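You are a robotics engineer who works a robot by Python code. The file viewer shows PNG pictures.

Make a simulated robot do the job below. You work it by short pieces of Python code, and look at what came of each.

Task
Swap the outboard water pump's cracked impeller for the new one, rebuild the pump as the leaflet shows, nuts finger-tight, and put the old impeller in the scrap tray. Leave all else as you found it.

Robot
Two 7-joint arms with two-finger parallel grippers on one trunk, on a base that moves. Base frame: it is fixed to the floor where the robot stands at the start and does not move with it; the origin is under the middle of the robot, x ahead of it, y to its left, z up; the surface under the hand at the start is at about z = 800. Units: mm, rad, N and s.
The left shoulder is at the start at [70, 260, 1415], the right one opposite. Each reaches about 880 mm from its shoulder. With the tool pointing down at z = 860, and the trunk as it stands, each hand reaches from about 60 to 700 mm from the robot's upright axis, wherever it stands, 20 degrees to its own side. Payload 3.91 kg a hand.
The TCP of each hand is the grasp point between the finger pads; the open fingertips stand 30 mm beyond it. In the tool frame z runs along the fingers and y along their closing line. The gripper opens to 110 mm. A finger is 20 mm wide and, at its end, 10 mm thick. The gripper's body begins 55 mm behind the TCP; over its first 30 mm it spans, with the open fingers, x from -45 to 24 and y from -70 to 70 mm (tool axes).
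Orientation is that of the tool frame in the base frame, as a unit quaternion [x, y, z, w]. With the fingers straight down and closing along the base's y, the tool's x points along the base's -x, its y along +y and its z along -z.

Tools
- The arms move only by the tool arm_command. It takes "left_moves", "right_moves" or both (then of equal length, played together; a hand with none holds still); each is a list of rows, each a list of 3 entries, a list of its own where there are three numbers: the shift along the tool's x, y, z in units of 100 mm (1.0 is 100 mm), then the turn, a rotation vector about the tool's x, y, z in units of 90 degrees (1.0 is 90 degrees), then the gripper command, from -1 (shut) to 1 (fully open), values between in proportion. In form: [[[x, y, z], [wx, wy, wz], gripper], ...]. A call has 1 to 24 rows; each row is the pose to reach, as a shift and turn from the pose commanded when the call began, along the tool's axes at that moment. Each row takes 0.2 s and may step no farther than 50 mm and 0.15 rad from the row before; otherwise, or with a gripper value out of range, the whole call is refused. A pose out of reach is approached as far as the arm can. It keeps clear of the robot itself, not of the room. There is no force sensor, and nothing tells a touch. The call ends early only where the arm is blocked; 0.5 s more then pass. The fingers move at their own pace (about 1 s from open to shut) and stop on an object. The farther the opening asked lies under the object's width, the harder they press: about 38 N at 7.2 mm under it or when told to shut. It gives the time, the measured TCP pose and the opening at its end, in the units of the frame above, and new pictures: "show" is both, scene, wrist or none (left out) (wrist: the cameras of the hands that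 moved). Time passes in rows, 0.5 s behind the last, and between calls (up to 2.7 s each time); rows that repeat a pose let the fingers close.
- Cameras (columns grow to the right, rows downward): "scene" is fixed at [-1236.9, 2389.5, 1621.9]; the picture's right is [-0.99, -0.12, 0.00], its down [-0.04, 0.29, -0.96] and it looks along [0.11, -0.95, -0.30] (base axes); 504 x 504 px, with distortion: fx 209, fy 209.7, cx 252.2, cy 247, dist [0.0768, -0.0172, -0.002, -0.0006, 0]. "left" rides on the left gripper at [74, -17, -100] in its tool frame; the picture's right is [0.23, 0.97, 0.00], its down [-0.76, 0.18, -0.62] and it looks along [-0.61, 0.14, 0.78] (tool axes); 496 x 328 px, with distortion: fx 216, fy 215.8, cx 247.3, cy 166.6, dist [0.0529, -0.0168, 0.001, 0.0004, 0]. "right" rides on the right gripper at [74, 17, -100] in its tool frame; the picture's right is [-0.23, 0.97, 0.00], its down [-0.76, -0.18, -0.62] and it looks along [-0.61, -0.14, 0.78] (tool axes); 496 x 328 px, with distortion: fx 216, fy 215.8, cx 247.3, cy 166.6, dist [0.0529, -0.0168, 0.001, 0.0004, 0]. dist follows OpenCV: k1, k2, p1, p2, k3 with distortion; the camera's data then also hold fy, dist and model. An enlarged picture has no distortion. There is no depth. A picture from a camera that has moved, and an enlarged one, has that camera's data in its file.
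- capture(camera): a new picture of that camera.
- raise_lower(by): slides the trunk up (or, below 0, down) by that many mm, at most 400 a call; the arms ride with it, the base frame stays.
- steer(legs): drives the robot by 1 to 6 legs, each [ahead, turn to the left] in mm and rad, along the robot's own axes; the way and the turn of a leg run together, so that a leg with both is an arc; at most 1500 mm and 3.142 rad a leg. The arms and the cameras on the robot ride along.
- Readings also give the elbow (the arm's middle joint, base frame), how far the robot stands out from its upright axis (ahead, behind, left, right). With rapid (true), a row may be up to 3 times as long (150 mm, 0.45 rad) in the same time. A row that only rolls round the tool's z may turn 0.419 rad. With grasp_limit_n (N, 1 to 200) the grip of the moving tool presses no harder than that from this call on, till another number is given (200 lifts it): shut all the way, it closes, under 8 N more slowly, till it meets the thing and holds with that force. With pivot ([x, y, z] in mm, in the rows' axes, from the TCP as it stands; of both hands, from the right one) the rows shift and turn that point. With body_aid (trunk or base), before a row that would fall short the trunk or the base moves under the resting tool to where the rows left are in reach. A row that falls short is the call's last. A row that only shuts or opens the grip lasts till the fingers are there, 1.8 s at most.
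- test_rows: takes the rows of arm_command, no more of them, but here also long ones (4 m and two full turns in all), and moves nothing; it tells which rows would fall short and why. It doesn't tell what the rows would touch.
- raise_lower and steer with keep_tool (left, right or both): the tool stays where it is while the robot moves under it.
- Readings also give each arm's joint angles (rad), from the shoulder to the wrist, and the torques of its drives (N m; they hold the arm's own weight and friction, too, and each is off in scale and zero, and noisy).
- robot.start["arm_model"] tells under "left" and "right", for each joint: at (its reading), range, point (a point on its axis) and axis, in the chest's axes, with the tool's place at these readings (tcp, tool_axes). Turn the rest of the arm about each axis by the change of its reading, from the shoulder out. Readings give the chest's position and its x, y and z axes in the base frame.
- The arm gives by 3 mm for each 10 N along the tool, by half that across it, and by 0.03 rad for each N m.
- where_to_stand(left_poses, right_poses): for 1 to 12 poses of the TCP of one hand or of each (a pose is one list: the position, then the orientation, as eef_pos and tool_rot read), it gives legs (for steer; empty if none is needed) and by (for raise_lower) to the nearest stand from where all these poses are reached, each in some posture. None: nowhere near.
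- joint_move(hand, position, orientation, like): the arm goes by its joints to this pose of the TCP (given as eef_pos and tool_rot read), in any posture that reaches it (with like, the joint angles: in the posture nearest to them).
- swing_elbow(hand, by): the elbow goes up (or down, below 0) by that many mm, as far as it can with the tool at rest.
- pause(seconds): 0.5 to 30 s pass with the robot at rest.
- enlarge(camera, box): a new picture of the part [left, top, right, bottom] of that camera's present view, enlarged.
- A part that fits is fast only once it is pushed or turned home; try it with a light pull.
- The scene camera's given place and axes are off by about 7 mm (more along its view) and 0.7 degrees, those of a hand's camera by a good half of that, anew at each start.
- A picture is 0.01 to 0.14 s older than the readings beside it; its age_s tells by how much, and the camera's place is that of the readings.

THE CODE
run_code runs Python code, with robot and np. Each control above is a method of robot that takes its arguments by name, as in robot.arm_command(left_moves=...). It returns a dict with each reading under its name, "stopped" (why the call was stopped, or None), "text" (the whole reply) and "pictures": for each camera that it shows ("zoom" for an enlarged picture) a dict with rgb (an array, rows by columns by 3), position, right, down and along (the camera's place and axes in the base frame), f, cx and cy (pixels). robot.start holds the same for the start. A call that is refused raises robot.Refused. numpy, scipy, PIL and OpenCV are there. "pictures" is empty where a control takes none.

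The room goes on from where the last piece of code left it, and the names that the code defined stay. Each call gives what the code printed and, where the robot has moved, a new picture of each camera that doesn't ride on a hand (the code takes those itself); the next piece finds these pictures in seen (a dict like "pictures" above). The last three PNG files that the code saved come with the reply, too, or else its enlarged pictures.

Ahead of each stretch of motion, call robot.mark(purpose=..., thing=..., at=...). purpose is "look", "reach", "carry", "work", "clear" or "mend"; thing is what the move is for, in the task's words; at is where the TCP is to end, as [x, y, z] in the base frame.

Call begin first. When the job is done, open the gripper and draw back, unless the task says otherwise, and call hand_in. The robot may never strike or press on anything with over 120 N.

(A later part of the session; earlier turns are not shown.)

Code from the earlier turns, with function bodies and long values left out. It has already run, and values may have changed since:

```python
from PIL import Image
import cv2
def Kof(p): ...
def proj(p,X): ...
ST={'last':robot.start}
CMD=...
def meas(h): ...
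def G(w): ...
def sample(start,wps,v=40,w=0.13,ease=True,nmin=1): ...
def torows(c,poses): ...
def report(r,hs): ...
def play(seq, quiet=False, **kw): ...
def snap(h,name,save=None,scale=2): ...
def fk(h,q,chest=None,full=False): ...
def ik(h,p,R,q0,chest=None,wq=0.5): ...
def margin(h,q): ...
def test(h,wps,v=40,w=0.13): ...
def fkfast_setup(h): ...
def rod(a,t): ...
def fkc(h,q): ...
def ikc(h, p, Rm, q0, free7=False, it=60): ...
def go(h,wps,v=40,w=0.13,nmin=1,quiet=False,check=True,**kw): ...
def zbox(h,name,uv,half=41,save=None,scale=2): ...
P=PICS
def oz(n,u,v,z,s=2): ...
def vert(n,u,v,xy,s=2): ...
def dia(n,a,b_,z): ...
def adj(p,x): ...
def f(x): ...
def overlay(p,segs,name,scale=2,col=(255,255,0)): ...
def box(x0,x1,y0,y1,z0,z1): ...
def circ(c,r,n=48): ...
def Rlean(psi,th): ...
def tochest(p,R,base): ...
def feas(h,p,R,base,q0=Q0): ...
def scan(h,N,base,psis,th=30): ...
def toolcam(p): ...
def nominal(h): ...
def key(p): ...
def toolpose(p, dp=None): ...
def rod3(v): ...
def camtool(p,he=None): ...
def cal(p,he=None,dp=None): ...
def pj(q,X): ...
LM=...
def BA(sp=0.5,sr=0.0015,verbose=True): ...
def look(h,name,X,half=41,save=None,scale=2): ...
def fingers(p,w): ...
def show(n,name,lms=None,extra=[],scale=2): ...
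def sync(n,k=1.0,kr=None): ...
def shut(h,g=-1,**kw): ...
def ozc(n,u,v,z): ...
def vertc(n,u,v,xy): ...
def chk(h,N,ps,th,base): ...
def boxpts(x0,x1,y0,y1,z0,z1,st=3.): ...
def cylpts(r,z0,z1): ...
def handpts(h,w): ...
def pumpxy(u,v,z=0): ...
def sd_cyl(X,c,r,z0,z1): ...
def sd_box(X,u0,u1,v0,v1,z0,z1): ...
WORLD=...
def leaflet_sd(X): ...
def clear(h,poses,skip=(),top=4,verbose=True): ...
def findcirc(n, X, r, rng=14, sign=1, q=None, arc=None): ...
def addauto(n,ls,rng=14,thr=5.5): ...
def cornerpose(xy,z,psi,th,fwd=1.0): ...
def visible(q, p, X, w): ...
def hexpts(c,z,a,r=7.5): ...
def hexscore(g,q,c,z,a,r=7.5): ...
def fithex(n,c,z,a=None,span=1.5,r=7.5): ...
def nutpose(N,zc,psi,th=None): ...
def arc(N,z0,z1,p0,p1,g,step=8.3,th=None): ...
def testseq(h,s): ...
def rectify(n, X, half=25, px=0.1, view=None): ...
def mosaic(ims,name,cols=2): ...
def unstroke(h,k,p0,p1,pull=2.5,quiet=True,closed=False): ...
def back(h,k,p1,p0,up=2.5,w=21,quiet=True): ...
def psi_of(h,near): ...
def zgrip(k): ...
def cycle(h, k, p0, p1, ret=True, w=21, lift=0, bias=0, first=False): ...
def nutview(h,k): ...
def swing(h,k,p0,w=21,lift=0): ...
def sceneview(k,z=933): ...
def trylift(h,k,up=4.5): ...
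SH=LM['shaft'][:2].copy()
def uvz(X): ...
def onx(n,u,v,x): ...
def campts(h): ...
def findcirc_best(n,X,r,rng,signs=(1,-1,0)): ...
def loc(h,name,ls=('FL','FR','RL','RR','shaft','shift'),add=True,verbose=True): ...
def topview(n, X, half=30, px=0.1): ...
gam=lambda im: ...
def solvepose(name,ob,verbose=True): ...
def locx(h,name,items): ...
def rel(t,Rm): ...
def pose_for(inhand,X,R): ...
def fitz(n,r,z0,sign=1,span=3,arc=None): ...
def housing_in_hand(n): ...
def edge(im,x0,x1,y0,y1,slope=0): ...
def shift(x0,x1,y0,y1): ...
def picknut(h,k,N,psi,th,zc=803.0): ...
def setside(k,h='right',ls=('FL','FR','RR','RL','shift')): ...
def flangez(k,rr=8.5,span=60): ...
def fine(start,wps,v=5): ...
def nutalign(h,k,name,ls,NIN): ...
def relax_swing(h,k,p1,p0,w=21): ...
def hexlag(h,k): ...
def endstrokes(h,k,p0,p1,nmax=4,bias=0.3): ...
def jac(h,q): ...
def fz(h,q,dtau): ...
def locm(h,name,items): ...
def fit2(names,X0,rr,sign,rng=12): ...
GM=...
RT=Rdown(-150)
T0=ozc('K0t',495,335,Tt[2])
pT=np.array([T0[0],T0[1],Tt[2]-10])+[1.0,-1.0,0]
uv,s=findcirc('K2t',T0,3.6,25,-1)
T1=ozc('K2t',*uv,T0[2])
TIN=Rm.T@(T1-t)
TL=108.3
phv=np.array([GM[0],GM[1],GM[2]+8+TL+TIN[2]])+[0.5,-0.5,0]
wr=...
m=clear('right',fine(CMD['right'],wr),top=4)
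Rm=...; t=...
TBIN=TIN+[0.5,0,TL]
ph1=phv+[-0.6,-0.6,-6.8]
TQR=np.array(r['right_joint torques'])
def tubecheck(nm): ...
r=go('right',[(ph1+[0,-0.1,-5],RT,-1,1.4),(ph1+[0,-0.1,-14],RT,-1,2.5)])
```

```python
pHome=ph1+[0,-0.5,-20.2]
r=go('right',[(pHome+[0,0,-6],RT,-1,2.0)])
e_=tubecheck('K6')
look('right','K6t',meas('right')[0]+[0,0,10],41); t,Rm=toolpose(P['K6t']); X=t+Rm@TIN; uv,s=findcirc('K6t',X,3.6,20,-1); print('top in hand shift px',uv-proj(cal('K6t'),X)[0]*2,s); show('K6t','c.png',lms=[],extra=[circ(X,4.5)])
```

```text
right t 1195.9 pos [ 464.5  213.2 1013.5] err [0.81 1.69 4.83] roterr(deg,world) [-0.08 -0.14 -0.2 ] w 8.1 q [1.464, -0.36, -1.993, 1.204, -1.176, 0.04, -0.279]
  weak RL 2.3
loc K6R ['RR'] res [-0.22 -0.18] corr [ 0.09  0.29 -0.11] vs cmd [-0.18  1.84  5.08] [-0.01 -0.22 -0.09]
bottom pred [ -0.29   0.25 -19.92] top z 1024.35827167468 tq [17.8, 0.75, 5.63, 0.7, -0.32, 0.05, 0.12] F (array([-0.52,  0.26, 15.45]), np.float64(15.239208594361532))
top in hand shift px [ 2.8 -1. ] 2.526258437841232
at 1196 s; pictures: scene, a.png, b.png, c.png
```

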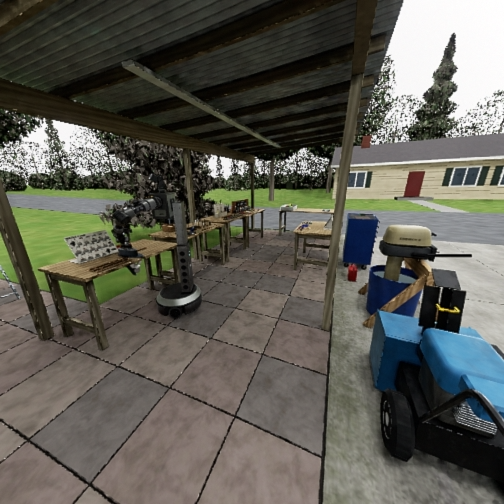

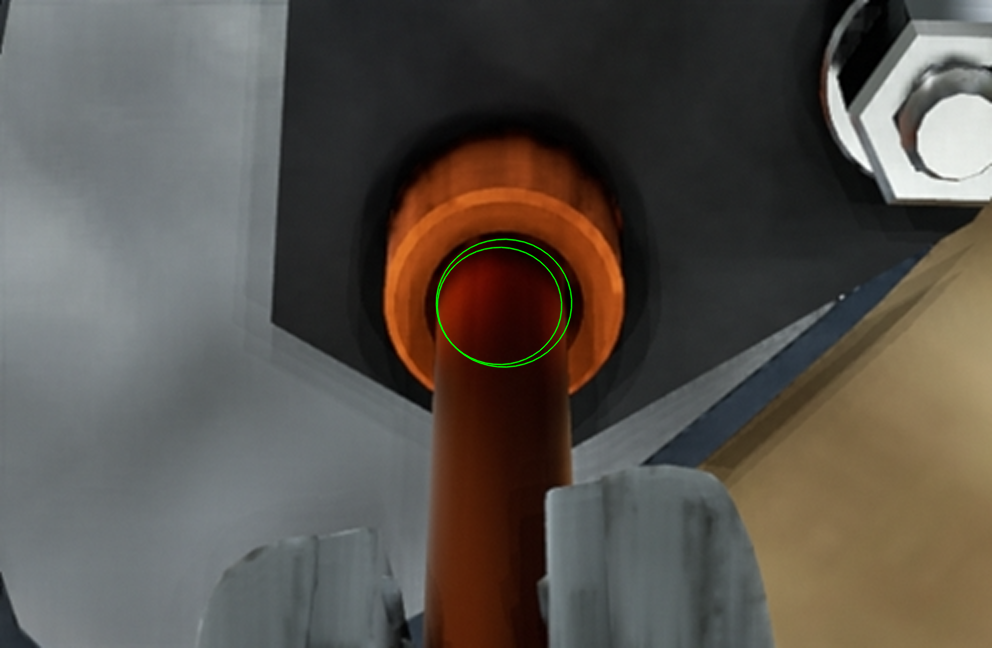

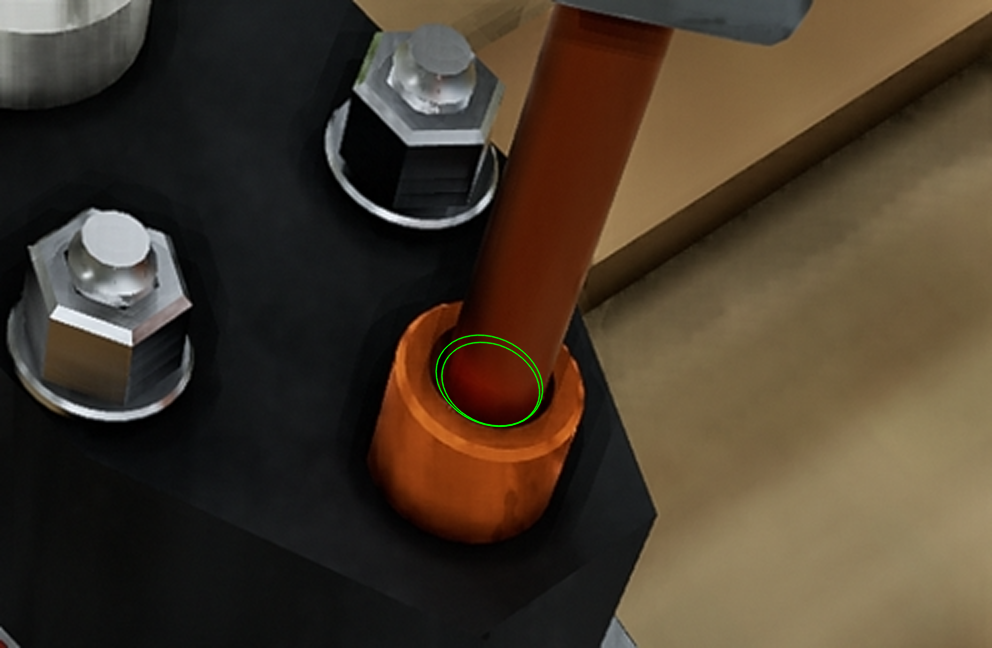

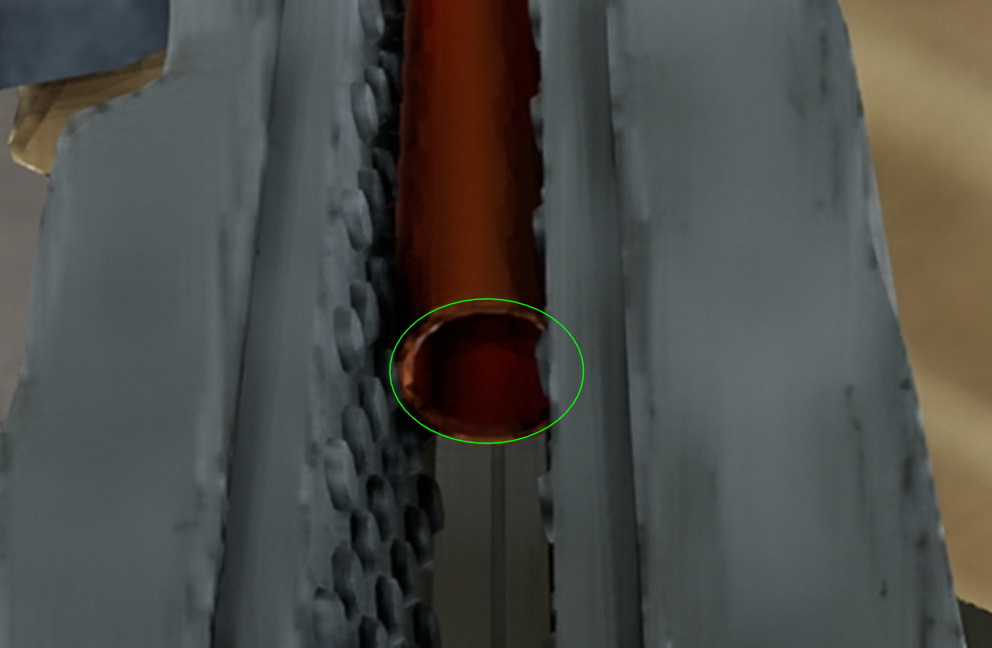

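```python
pC_=pHome.copy(); pC_[2]=1013.8
r=go('right',[(pC_+[0,0,2.6],RT,-1,2.0)])
e_=tubecheck('K7')
```

```text
right t 1197.0 pos [ 464.4  213.4 1015.9] err [ 0.71  1.89 -0.5 ] roterr(deg,world) [-0.03  0.11 -0.09] w 8.1 q [1.466, -0.356, -1.99, 1.211, -1.178, 0.042, -0.278]
  weak RL 2.4
loc K7R ['RR'] res [ 0.06 -0.3 ] corr [ 0.36  0.04 -0.12] vs cmd [ 0.68  2.4  -0.52] [ 0.05  0.07 -0.03]
bottom pred [  0.06   0.91 -17.79] top z 1026.485843918907 tq [24.25, 0.01, 9.69, 0.58, -0.66, 0.13, 0.05] F (array([ 0.47,  1.24, -3.24]), np.float64(-2.3521758544377924))
at 1197 s; pictures: scene, a.png, b.png
```

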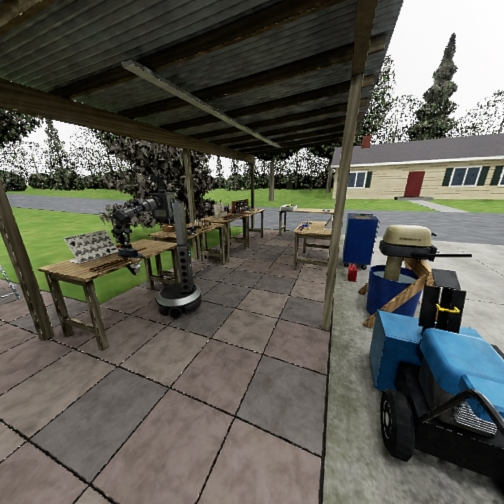

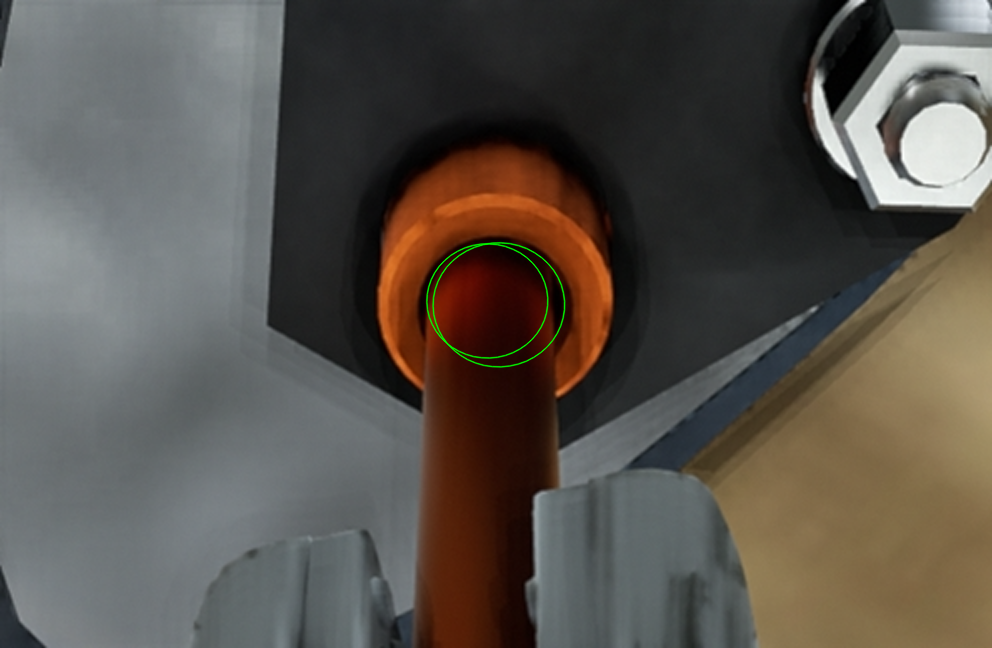

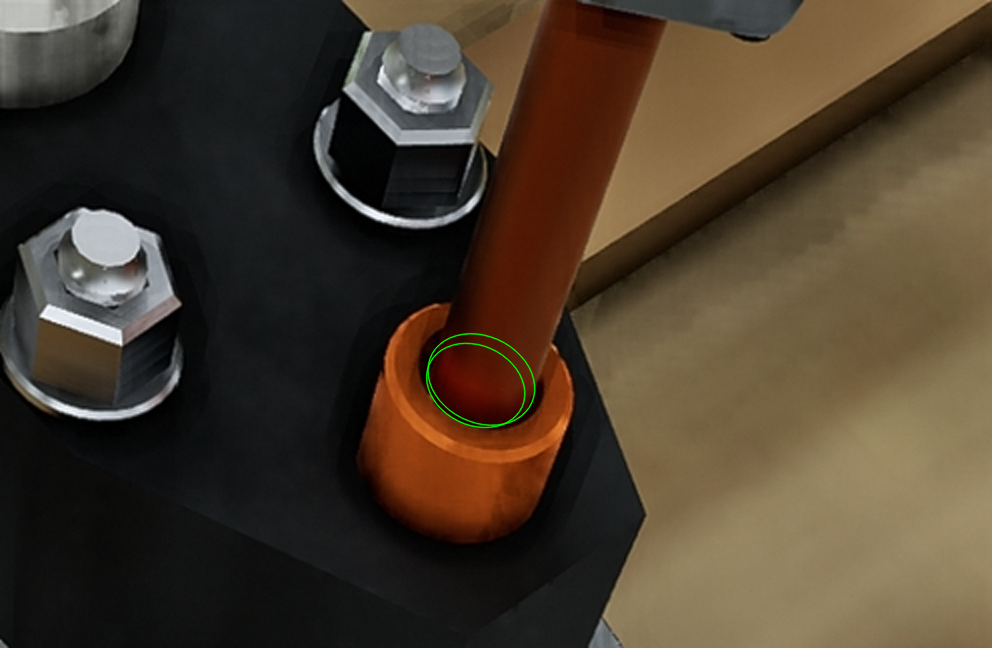

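```python
pC_=pC_+[0,-0.4,0]
r=go('right',[(pC_+[0,0,14],RT,-1,4),(pC_+[0,0,2],RT,-1,4),(pC_+[0,0,-12],RT,-1,3)])
e_=tubecheck('K8')
look('right','K8t',meas('right')[0]+[0,0,10],41); t,Rm=toolpose(P['K8t']); X=t+Rm@TIN; show('K8t','c.png',lms=[],extra=[circ(X,4.5)])
r=go('right',[(pC_+[0,0,0],RT,-1,4),(pC_+[0,0,3.0],RT,-1,1.6)])
e_=tubecheck('K9')
```

```text
right t 1199.6 pos [ 462.7  212.6 1014.9] err [-0.99  1.49 13.1 ] roterr(deg,world) [-0.05 -0.25 -0.2 ] w 8.1 q [1.461, -0.363, -1.993, 1.196, -1.18, 0.04, -0.284]
  weak RL 2.3
loc K8R ['RR'] res [-0.24 -0.75] corr [ 0.8   0.53 -0.36] vs cmd [-0.63  1.85 12.1 ] [-0.03 -0.34 -0.01]
bottom pred [ -0.54  -0.16 -19.77] top z 1024.498993054788 tq [9.74, -0.45, 2.05, 0.53, 0.18, 0.07, 0.04] F (array([-0.13, -2.49, 36.3 ]), np.float64(35.05118576125204))
right t 1201.1 pos [ 463.4  213.4 1016.2] err [-0.29  2.29 -0.6 ] roterr(deg,world) [0.08 0.14 0.02] w 8.1 q [1.468, -0.353, -1.983, 1.218, -1.183, 0.037, -0.276]
  weak RL 2.3
loc K9R ['RR'] res [-0.11 -0.34] corr [ 0.32  0.23 -0.16] vs cmd [0.15 2.06 0.  ] [ 0.    0.01 -0.04]
bottom pred [ -0.36   0.1  -16.87] top z 1027.4110965591879 tq [23.56, 0.3, 9.04, -0.16, -0.55, 0.1, 0.07] F (array([-0.6 ,  0.81, -0.27]), np.float64(-0.262900246888295))
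at 1201 s; pictures: scene, c.png, a.png, b.png
```

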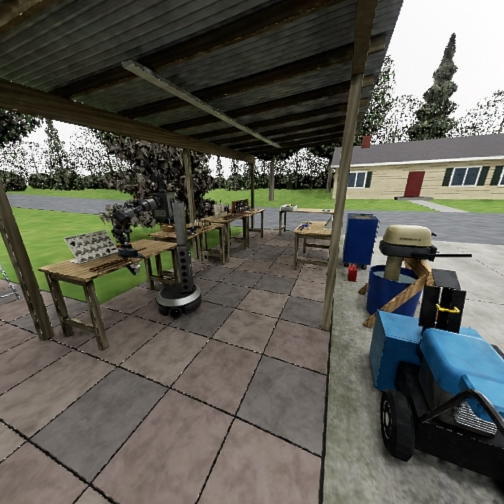

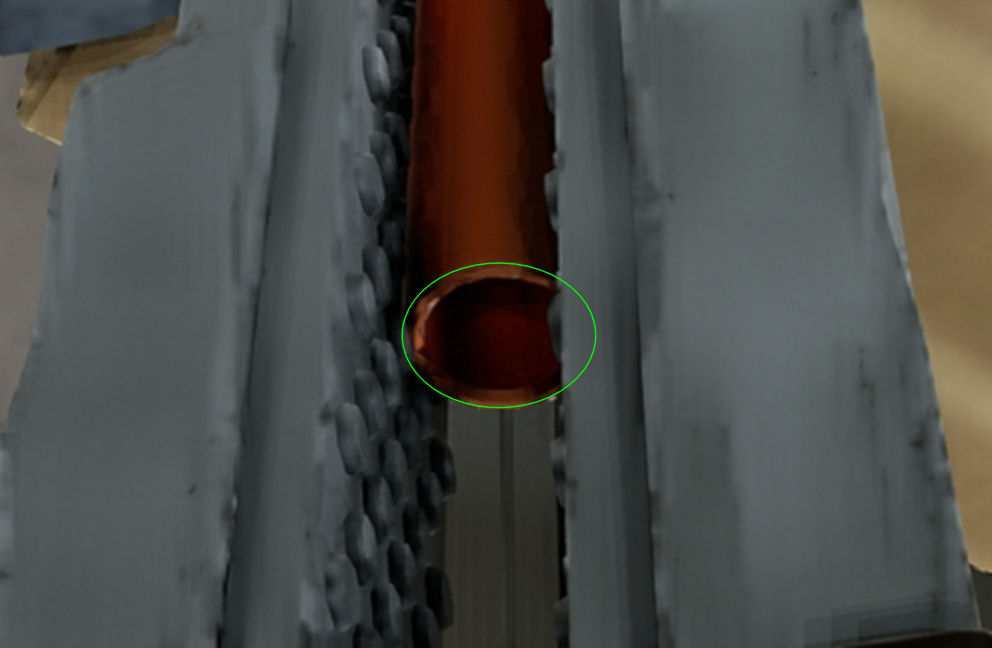

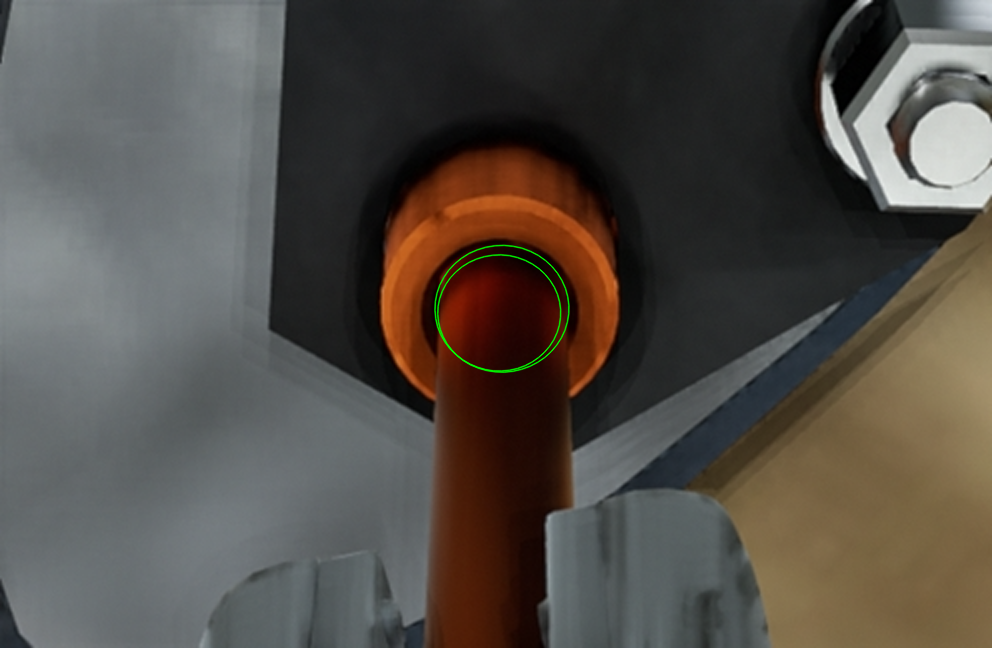

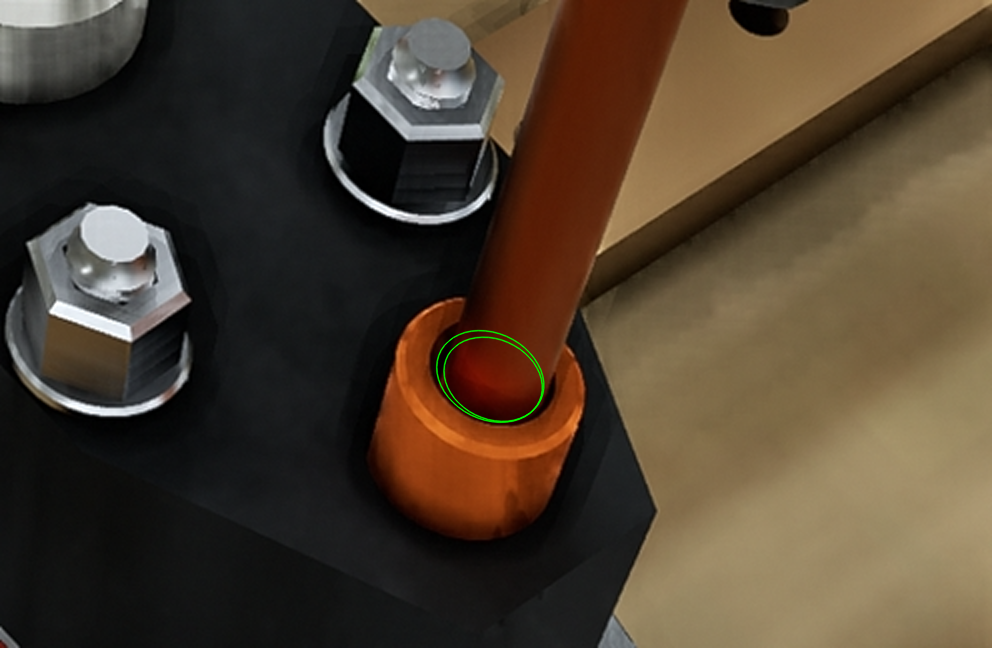

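```python
WORLD['tube']=('c',GM[:2],4.5,900,1025.5); ST['held_right']=0
wr=[(pC_+[0,0,52],RT,G(34),14),(pC_+[-25,-60,85],Rlean(-140,12),G(60),35),(np.array([400,30,1130.]),Rlean(-112,48),1,35)]
wl=[(np.array([350,375,1165.]),Rlean(118,45),1,22)]
m1=clear('right',fine([pC_,RT,G(28)],wr),top=3); m2=clear('left',fine(CMD['left'],wl),top=3)
t1=testseq('right',sample(CMD['right'],wr)); t2=testseq('left',sample(CMD['left'],wl)); print(t1,t2)
if 'short' not in t1+t2 and min(m1,m2)>3:
    robot.mark(purpose='work',thing='water tube',at=[float(x) for x in pC_])
    r=go('right',[(pC_+[0,0,14],RT,-1,5),(pC_+[0,0,2],RT,-1,4),(pC_+[0,0,-5],RT,-1,2.5)])
    print(r['right_joint torques'])
    robot.mark(purpose='clear',thing='water tube',at=[400,30,1130])
    r=play({'right':[(pC_+[0,0,-2.5],RT,-1),(pC_+[0,0,-0.4],RT,-1),(pC_+[0,0,-0.4],RT,G(28))]})
    sr=sample(CMD['right'],wr); sl=sample(CMD['left'],wl,nmin=len(sr))
    r=play({'right':sr,'left':sl})
    snap('right','Z9r','a.png'); snap('left','Z9l','b.png'); look('scene','Z9s',[*SH[:2],940],20,'c.png')
```

```text
clear right [('tube', (8.0, 'finger', 0)), ('shaft', (18.1, 'body', 0)), ('RR', (47.7, 'tip', 0))]
clear left [('case', (107.1, 'tip', 0)), ('housing', (107.3, 'tip', 0)), ('tube', (113.6, 'tip', 0))]
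right hand would fall short: row 12, 13 (row 12: joint 4 at its end (1 is at the shoulder); short by 9.0 mm and 0.052 rad; the last pose is in reach with the trunk moved by -350.0 mm; with body_aid the robot looks for a place from which the rows are in reach) every row is in reach
at 1201 s; pictures: scene
```

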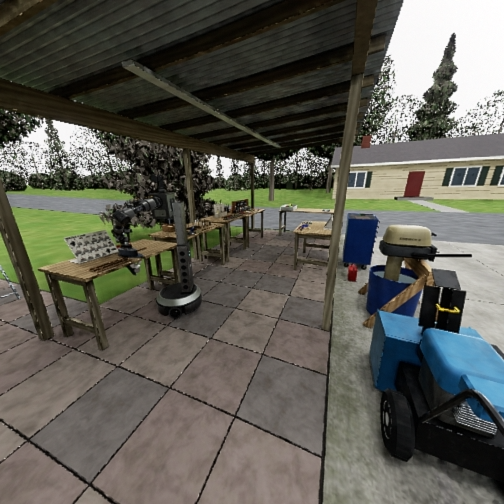

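```python
wr=[(pC_+[0,0,52],RT,G(34),14),(pC_+[-5,-60,80],Rlean(-140,12),G(60),35),(np.array([495,20,1100.]),Rlean(-105,48),1,35)]
m1=clear('right',fine([pC_,RT,G(28)],wr),top=3)
t1=testseq('right',sample(CMD['right'],wr)); print(t1)
if 'short' not in t1+t2 and min(m1,m2)>3:
    robot.mark(purpose='work',thing='water tube',at=[float(x) for x in pC_])
    r=go('right',[(pC_+[0,0,14],RT,-1,5),(pC_+[0,0,2],RT,-1,4),(pC_+[0,0,-5],RT,-1,2.5)])
    print(r['right_joint torques'])
    robot.mark(purpose='clear',thing='water tube',at=[495,20,1100])
    r=play({'right':[(pC_+[0,0,-2.5],RT,-1),(pC_+[0,0,-0.4],RT,-1),(pC_+[0,0,-0.4],RT,G(28))]})
    sr=sample(CMD['right'],wr); sl=sample(CMD['left'],wl,nmin=len(sr))
    r=play({'right':sr,'left':sl})
    snap('right','Z9r','a.png'); snap('left','Z9l','b.png'); look('scene','Z9s',[*SH[:2],940],20,'c.png')
```

```text
clear right [('tube', (8.0, 'finger', 0)), ('shaft', (18.2, 'body', 0)), ('RR', (47.7, 'tip', 0))]
every row is in reach
right t 1203.0 pos [ 462.6  214.4 1014. ] err [-1.09  3.29  5.2 ] roterr(deg,world) [ 0.14 -0.08 -0.09] w 8.1 q [1.461, -0.354, -1.986, 1.208, -1.18, 0.033, -0.281]
[17.44, -0.17, 5.64, -0.38, -0.51, 0.16, 0.03]
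right t 1204.1 pos [ 461.7  213.4 1013.5] err [-1.99  2.29  0.1 ] roterr(deg,world) [-0.08 -0.14 -0.2 ] w 28.2 q [1.461, -0.356, -1.986, 1.216, -1.183, 0.028, -0.274]
right t 1207.4 pos [ 495.8   20.5 1098.7] err [ 0.8  0.5 -1.3] roterr(deg,world) [-0.09  0.1  -0.18] w 110.1 q [1.292, 0.747, -1.833, 2.251, -0.384, -0.574, -1.672]
left t 1207.4 pos [ 349.5  373.6 1165.8] err [-0.5 -1.4  0.8] roterr(deg,world) [0.09 0.   0.18] w 110.1 q [1.517, 1.449, -1.792, 2.351, -0.665, 0.141, -2.007]
at 1207 s; pictures: scene, a.png, b.png, c.png
```

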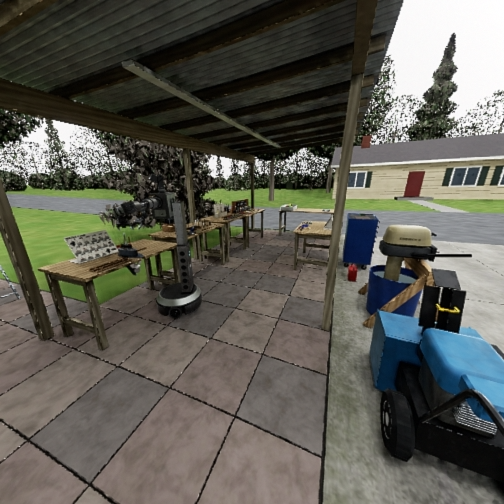

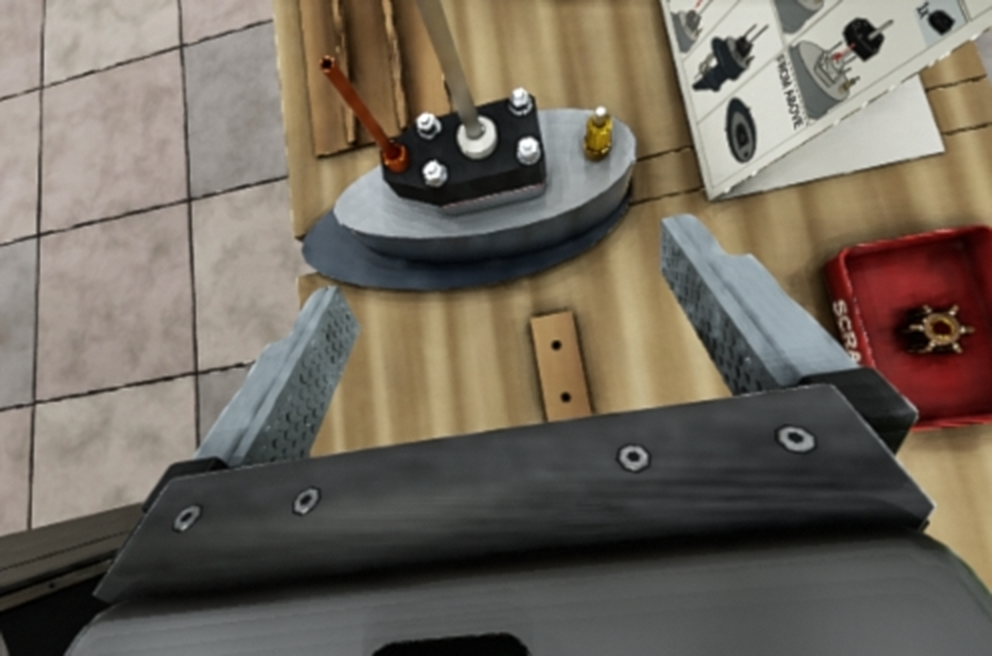

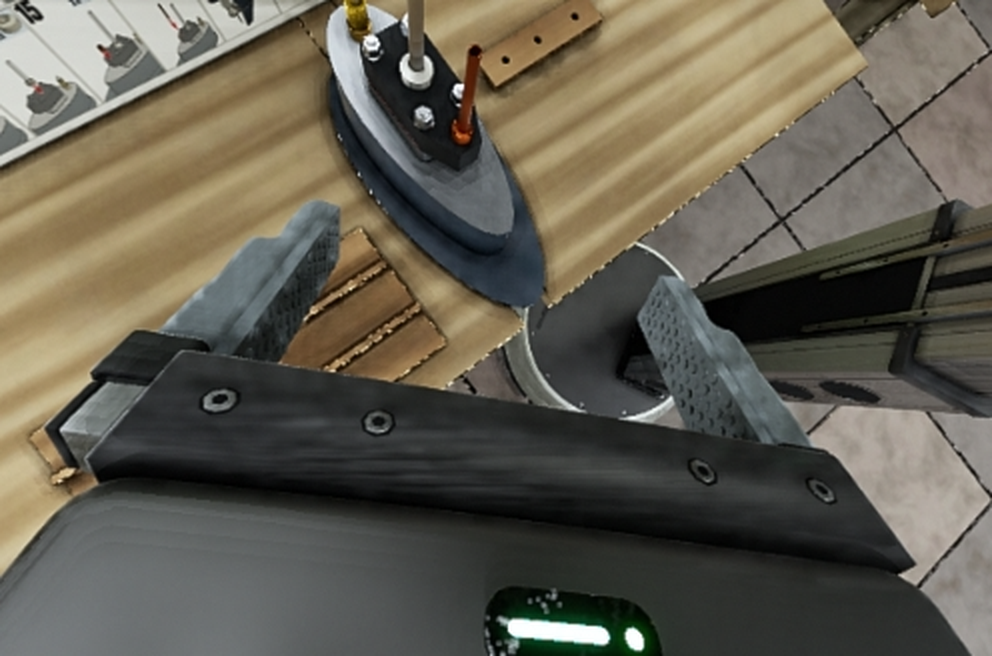

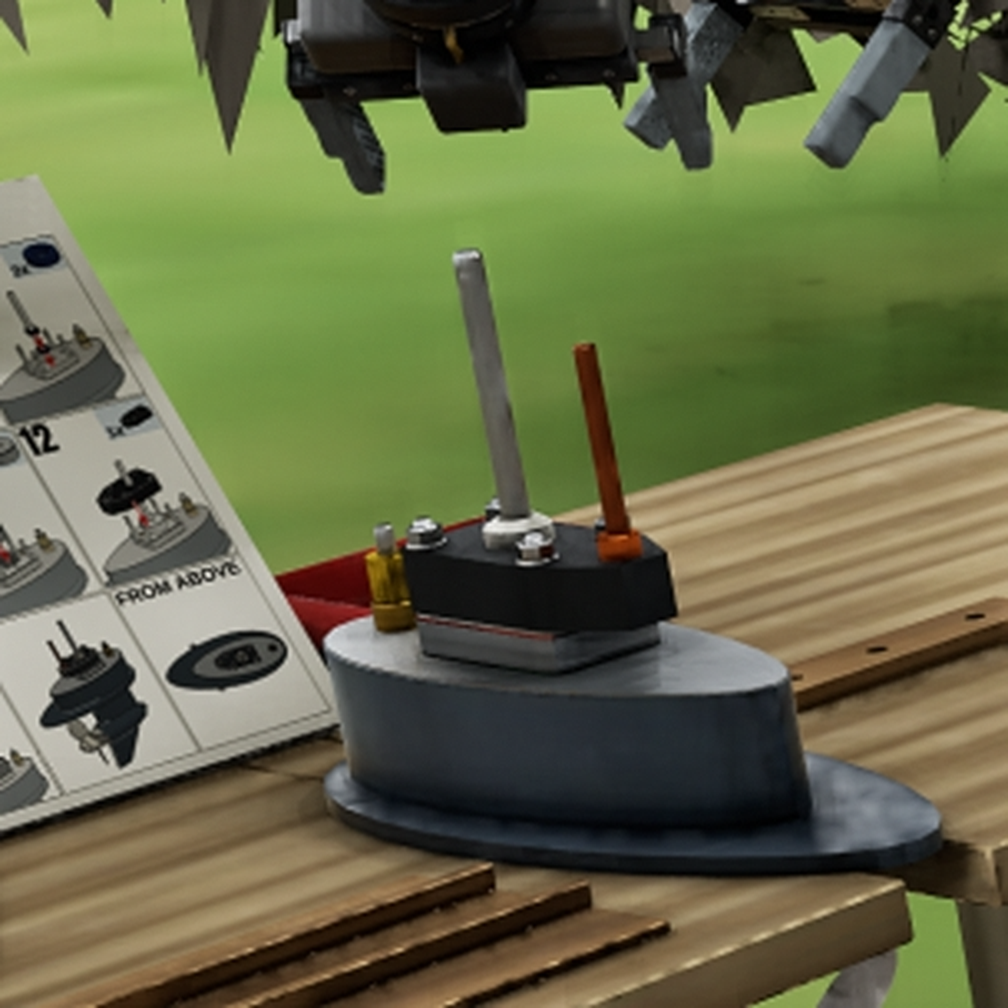

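```python
X=[*SH[:2],975]
A,B=[rectify(n,X,half=110,px=0.125).astype(np.float32) for n in ['SZ2','Z9s']]
def at(Xw):
    q=cal('Z9s'); d=np.array(X)-q['position']; e=np.array([d[1],-d[0],0]); e/=np.linalg.norm(e); nrm=np.array([d[0],d[1],0]); v=np.array(Xw)-q['position']
    W_=q['position']+v*(d@nrm)/(v@nrm)-X; return int((W_@e+110)/.125),int((110-W_[2])/.125)
for nm,Xw in [('tube top',[*GM[:2],1025]),('shaft top (fixed)',[*SH[:2],1063]),('grommet',[*GM[:2],932]),('ring',[*SH[:2],935]),('FL',[*LM['FL'][:2],932]),('RL',[*LM['RL'][:2],932]),('shift (fixed)',[*LM['shift'][:2],915]),('housing rear',pumpxy(-75,0,898))]:
    u,v=at(Xw)
    try: print(nm,shift(max(u-100,21),u+100,v-90,v+90))
    except Exception as e: print(nm,'n/a',u,v)
mosaic([cv2.resize(i.astype(np.uint8),(700,700),interpolation=cv2.INTER_AREA) for i in (A,B)],'a.png')
look('right','Z9t',[793,-68,810],50); look('right','Z9p',[505,203,935],50)
mosaic([cv2.resize(P[n]['rgb'],None,fx=1.5,fy=1.5,interpolation=cv2.INTER_CUBIC) for n in ('Z9p','Z9t')],'b.png')
now=robot.capture(camera='scene')['pictures']['scene']['rgb']; st=robot.start['pictures']['scene']['rgb']
mosaic([cv2.resize(i[170:360,20:260],None,fx=3,fy=3,interpolation=cv2.INTER_CUBIC) for i in (st,now)],'c.png')
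```

```text
tube top (np.float64(0.75), np.float64(0.5), 0.937)
shaft top (fixed) (np.float64(-0.125), np.float64(0.25), 0.929)
grommet (np.float64(0.25), np.float64(0.375), 0.938)
ring (np.float64(-0.125), np.float64(0.25), 0.944)
FL (np.float64(0.125), np.float64(0.25), 0.892)
RL (np.float64(0.125), np.float64(0.25), 0.928)
shift (fixed) (np.float64(0.125), np.float64(0.0), 0.887)
housing rear (np.float64(0.25), np.float64(0.125), 0.989)
at 1207 s; pictures: a.png, b.png, c.png
```

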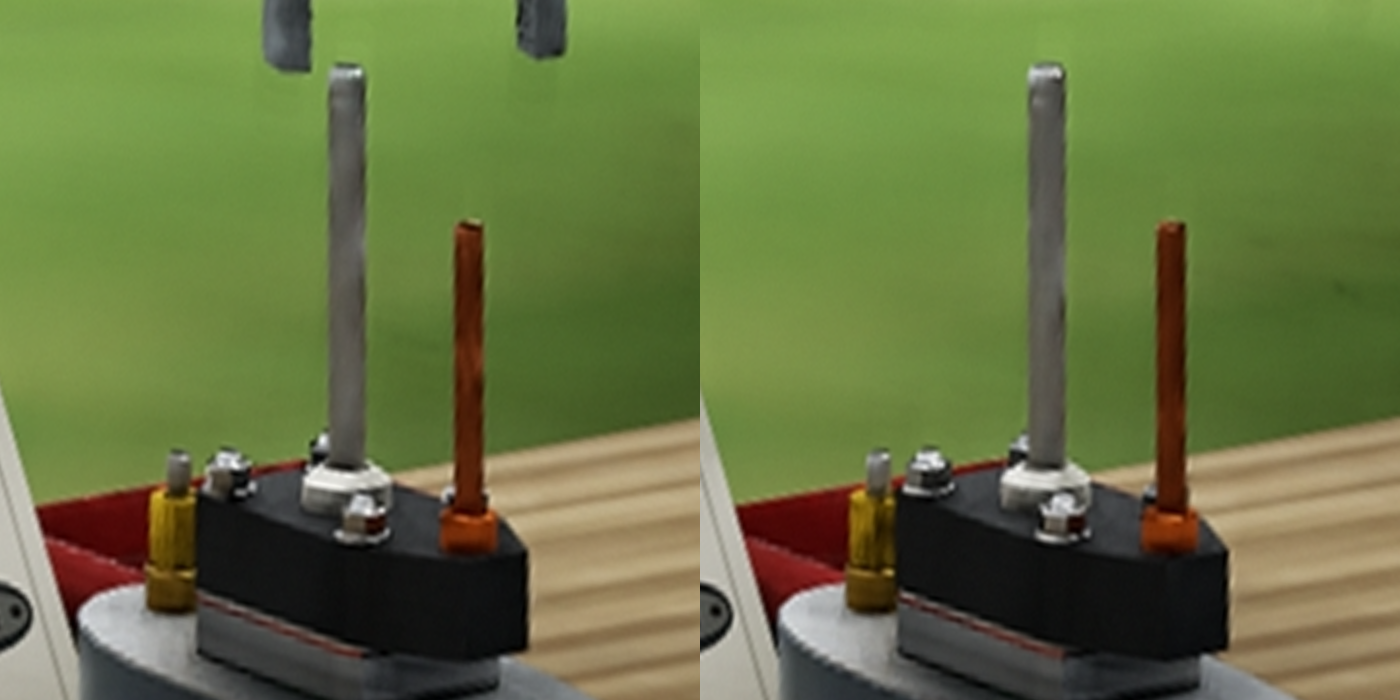

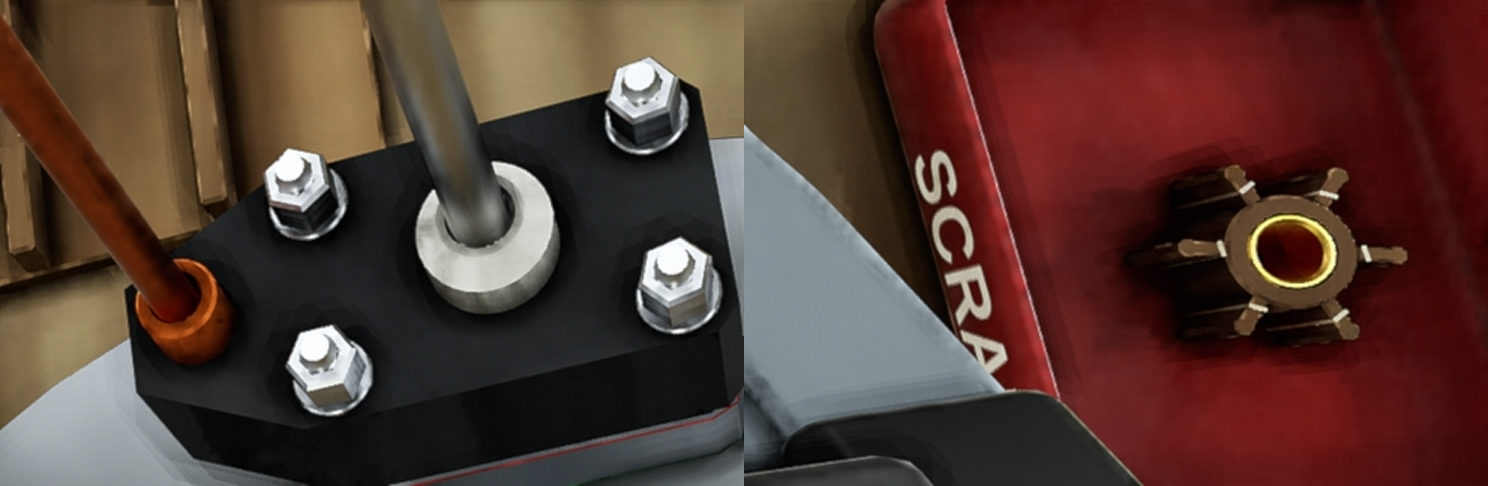

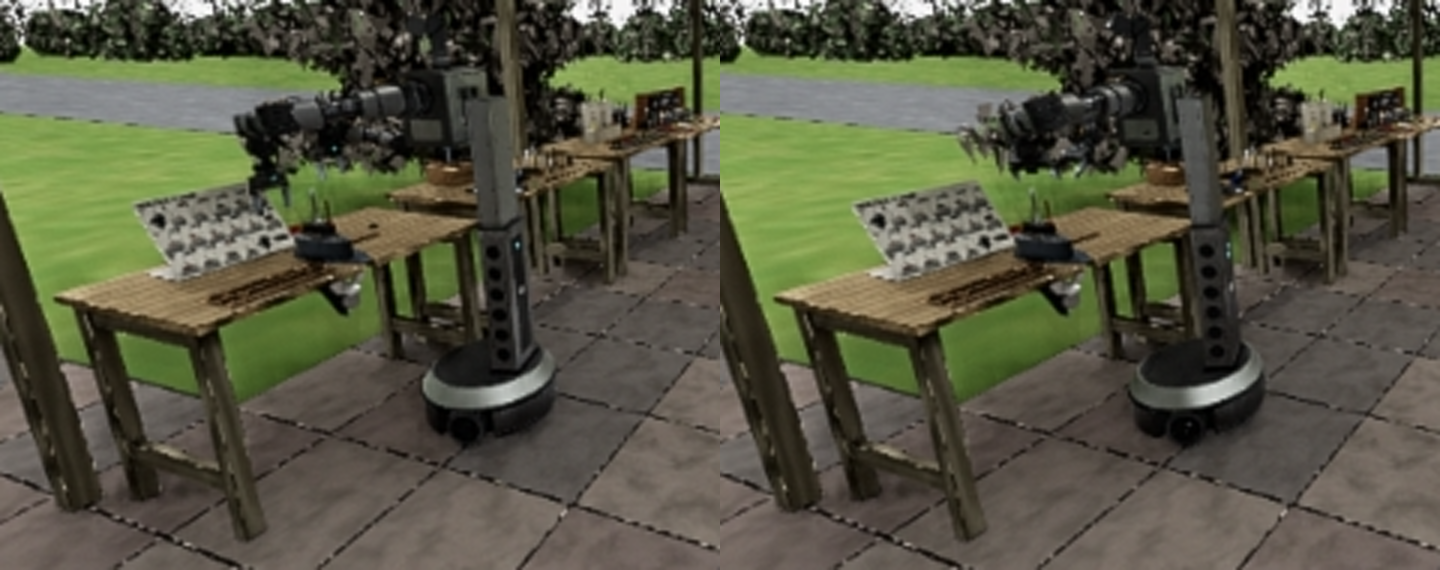

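Request:
hand_in()

```text
Handed in.
```

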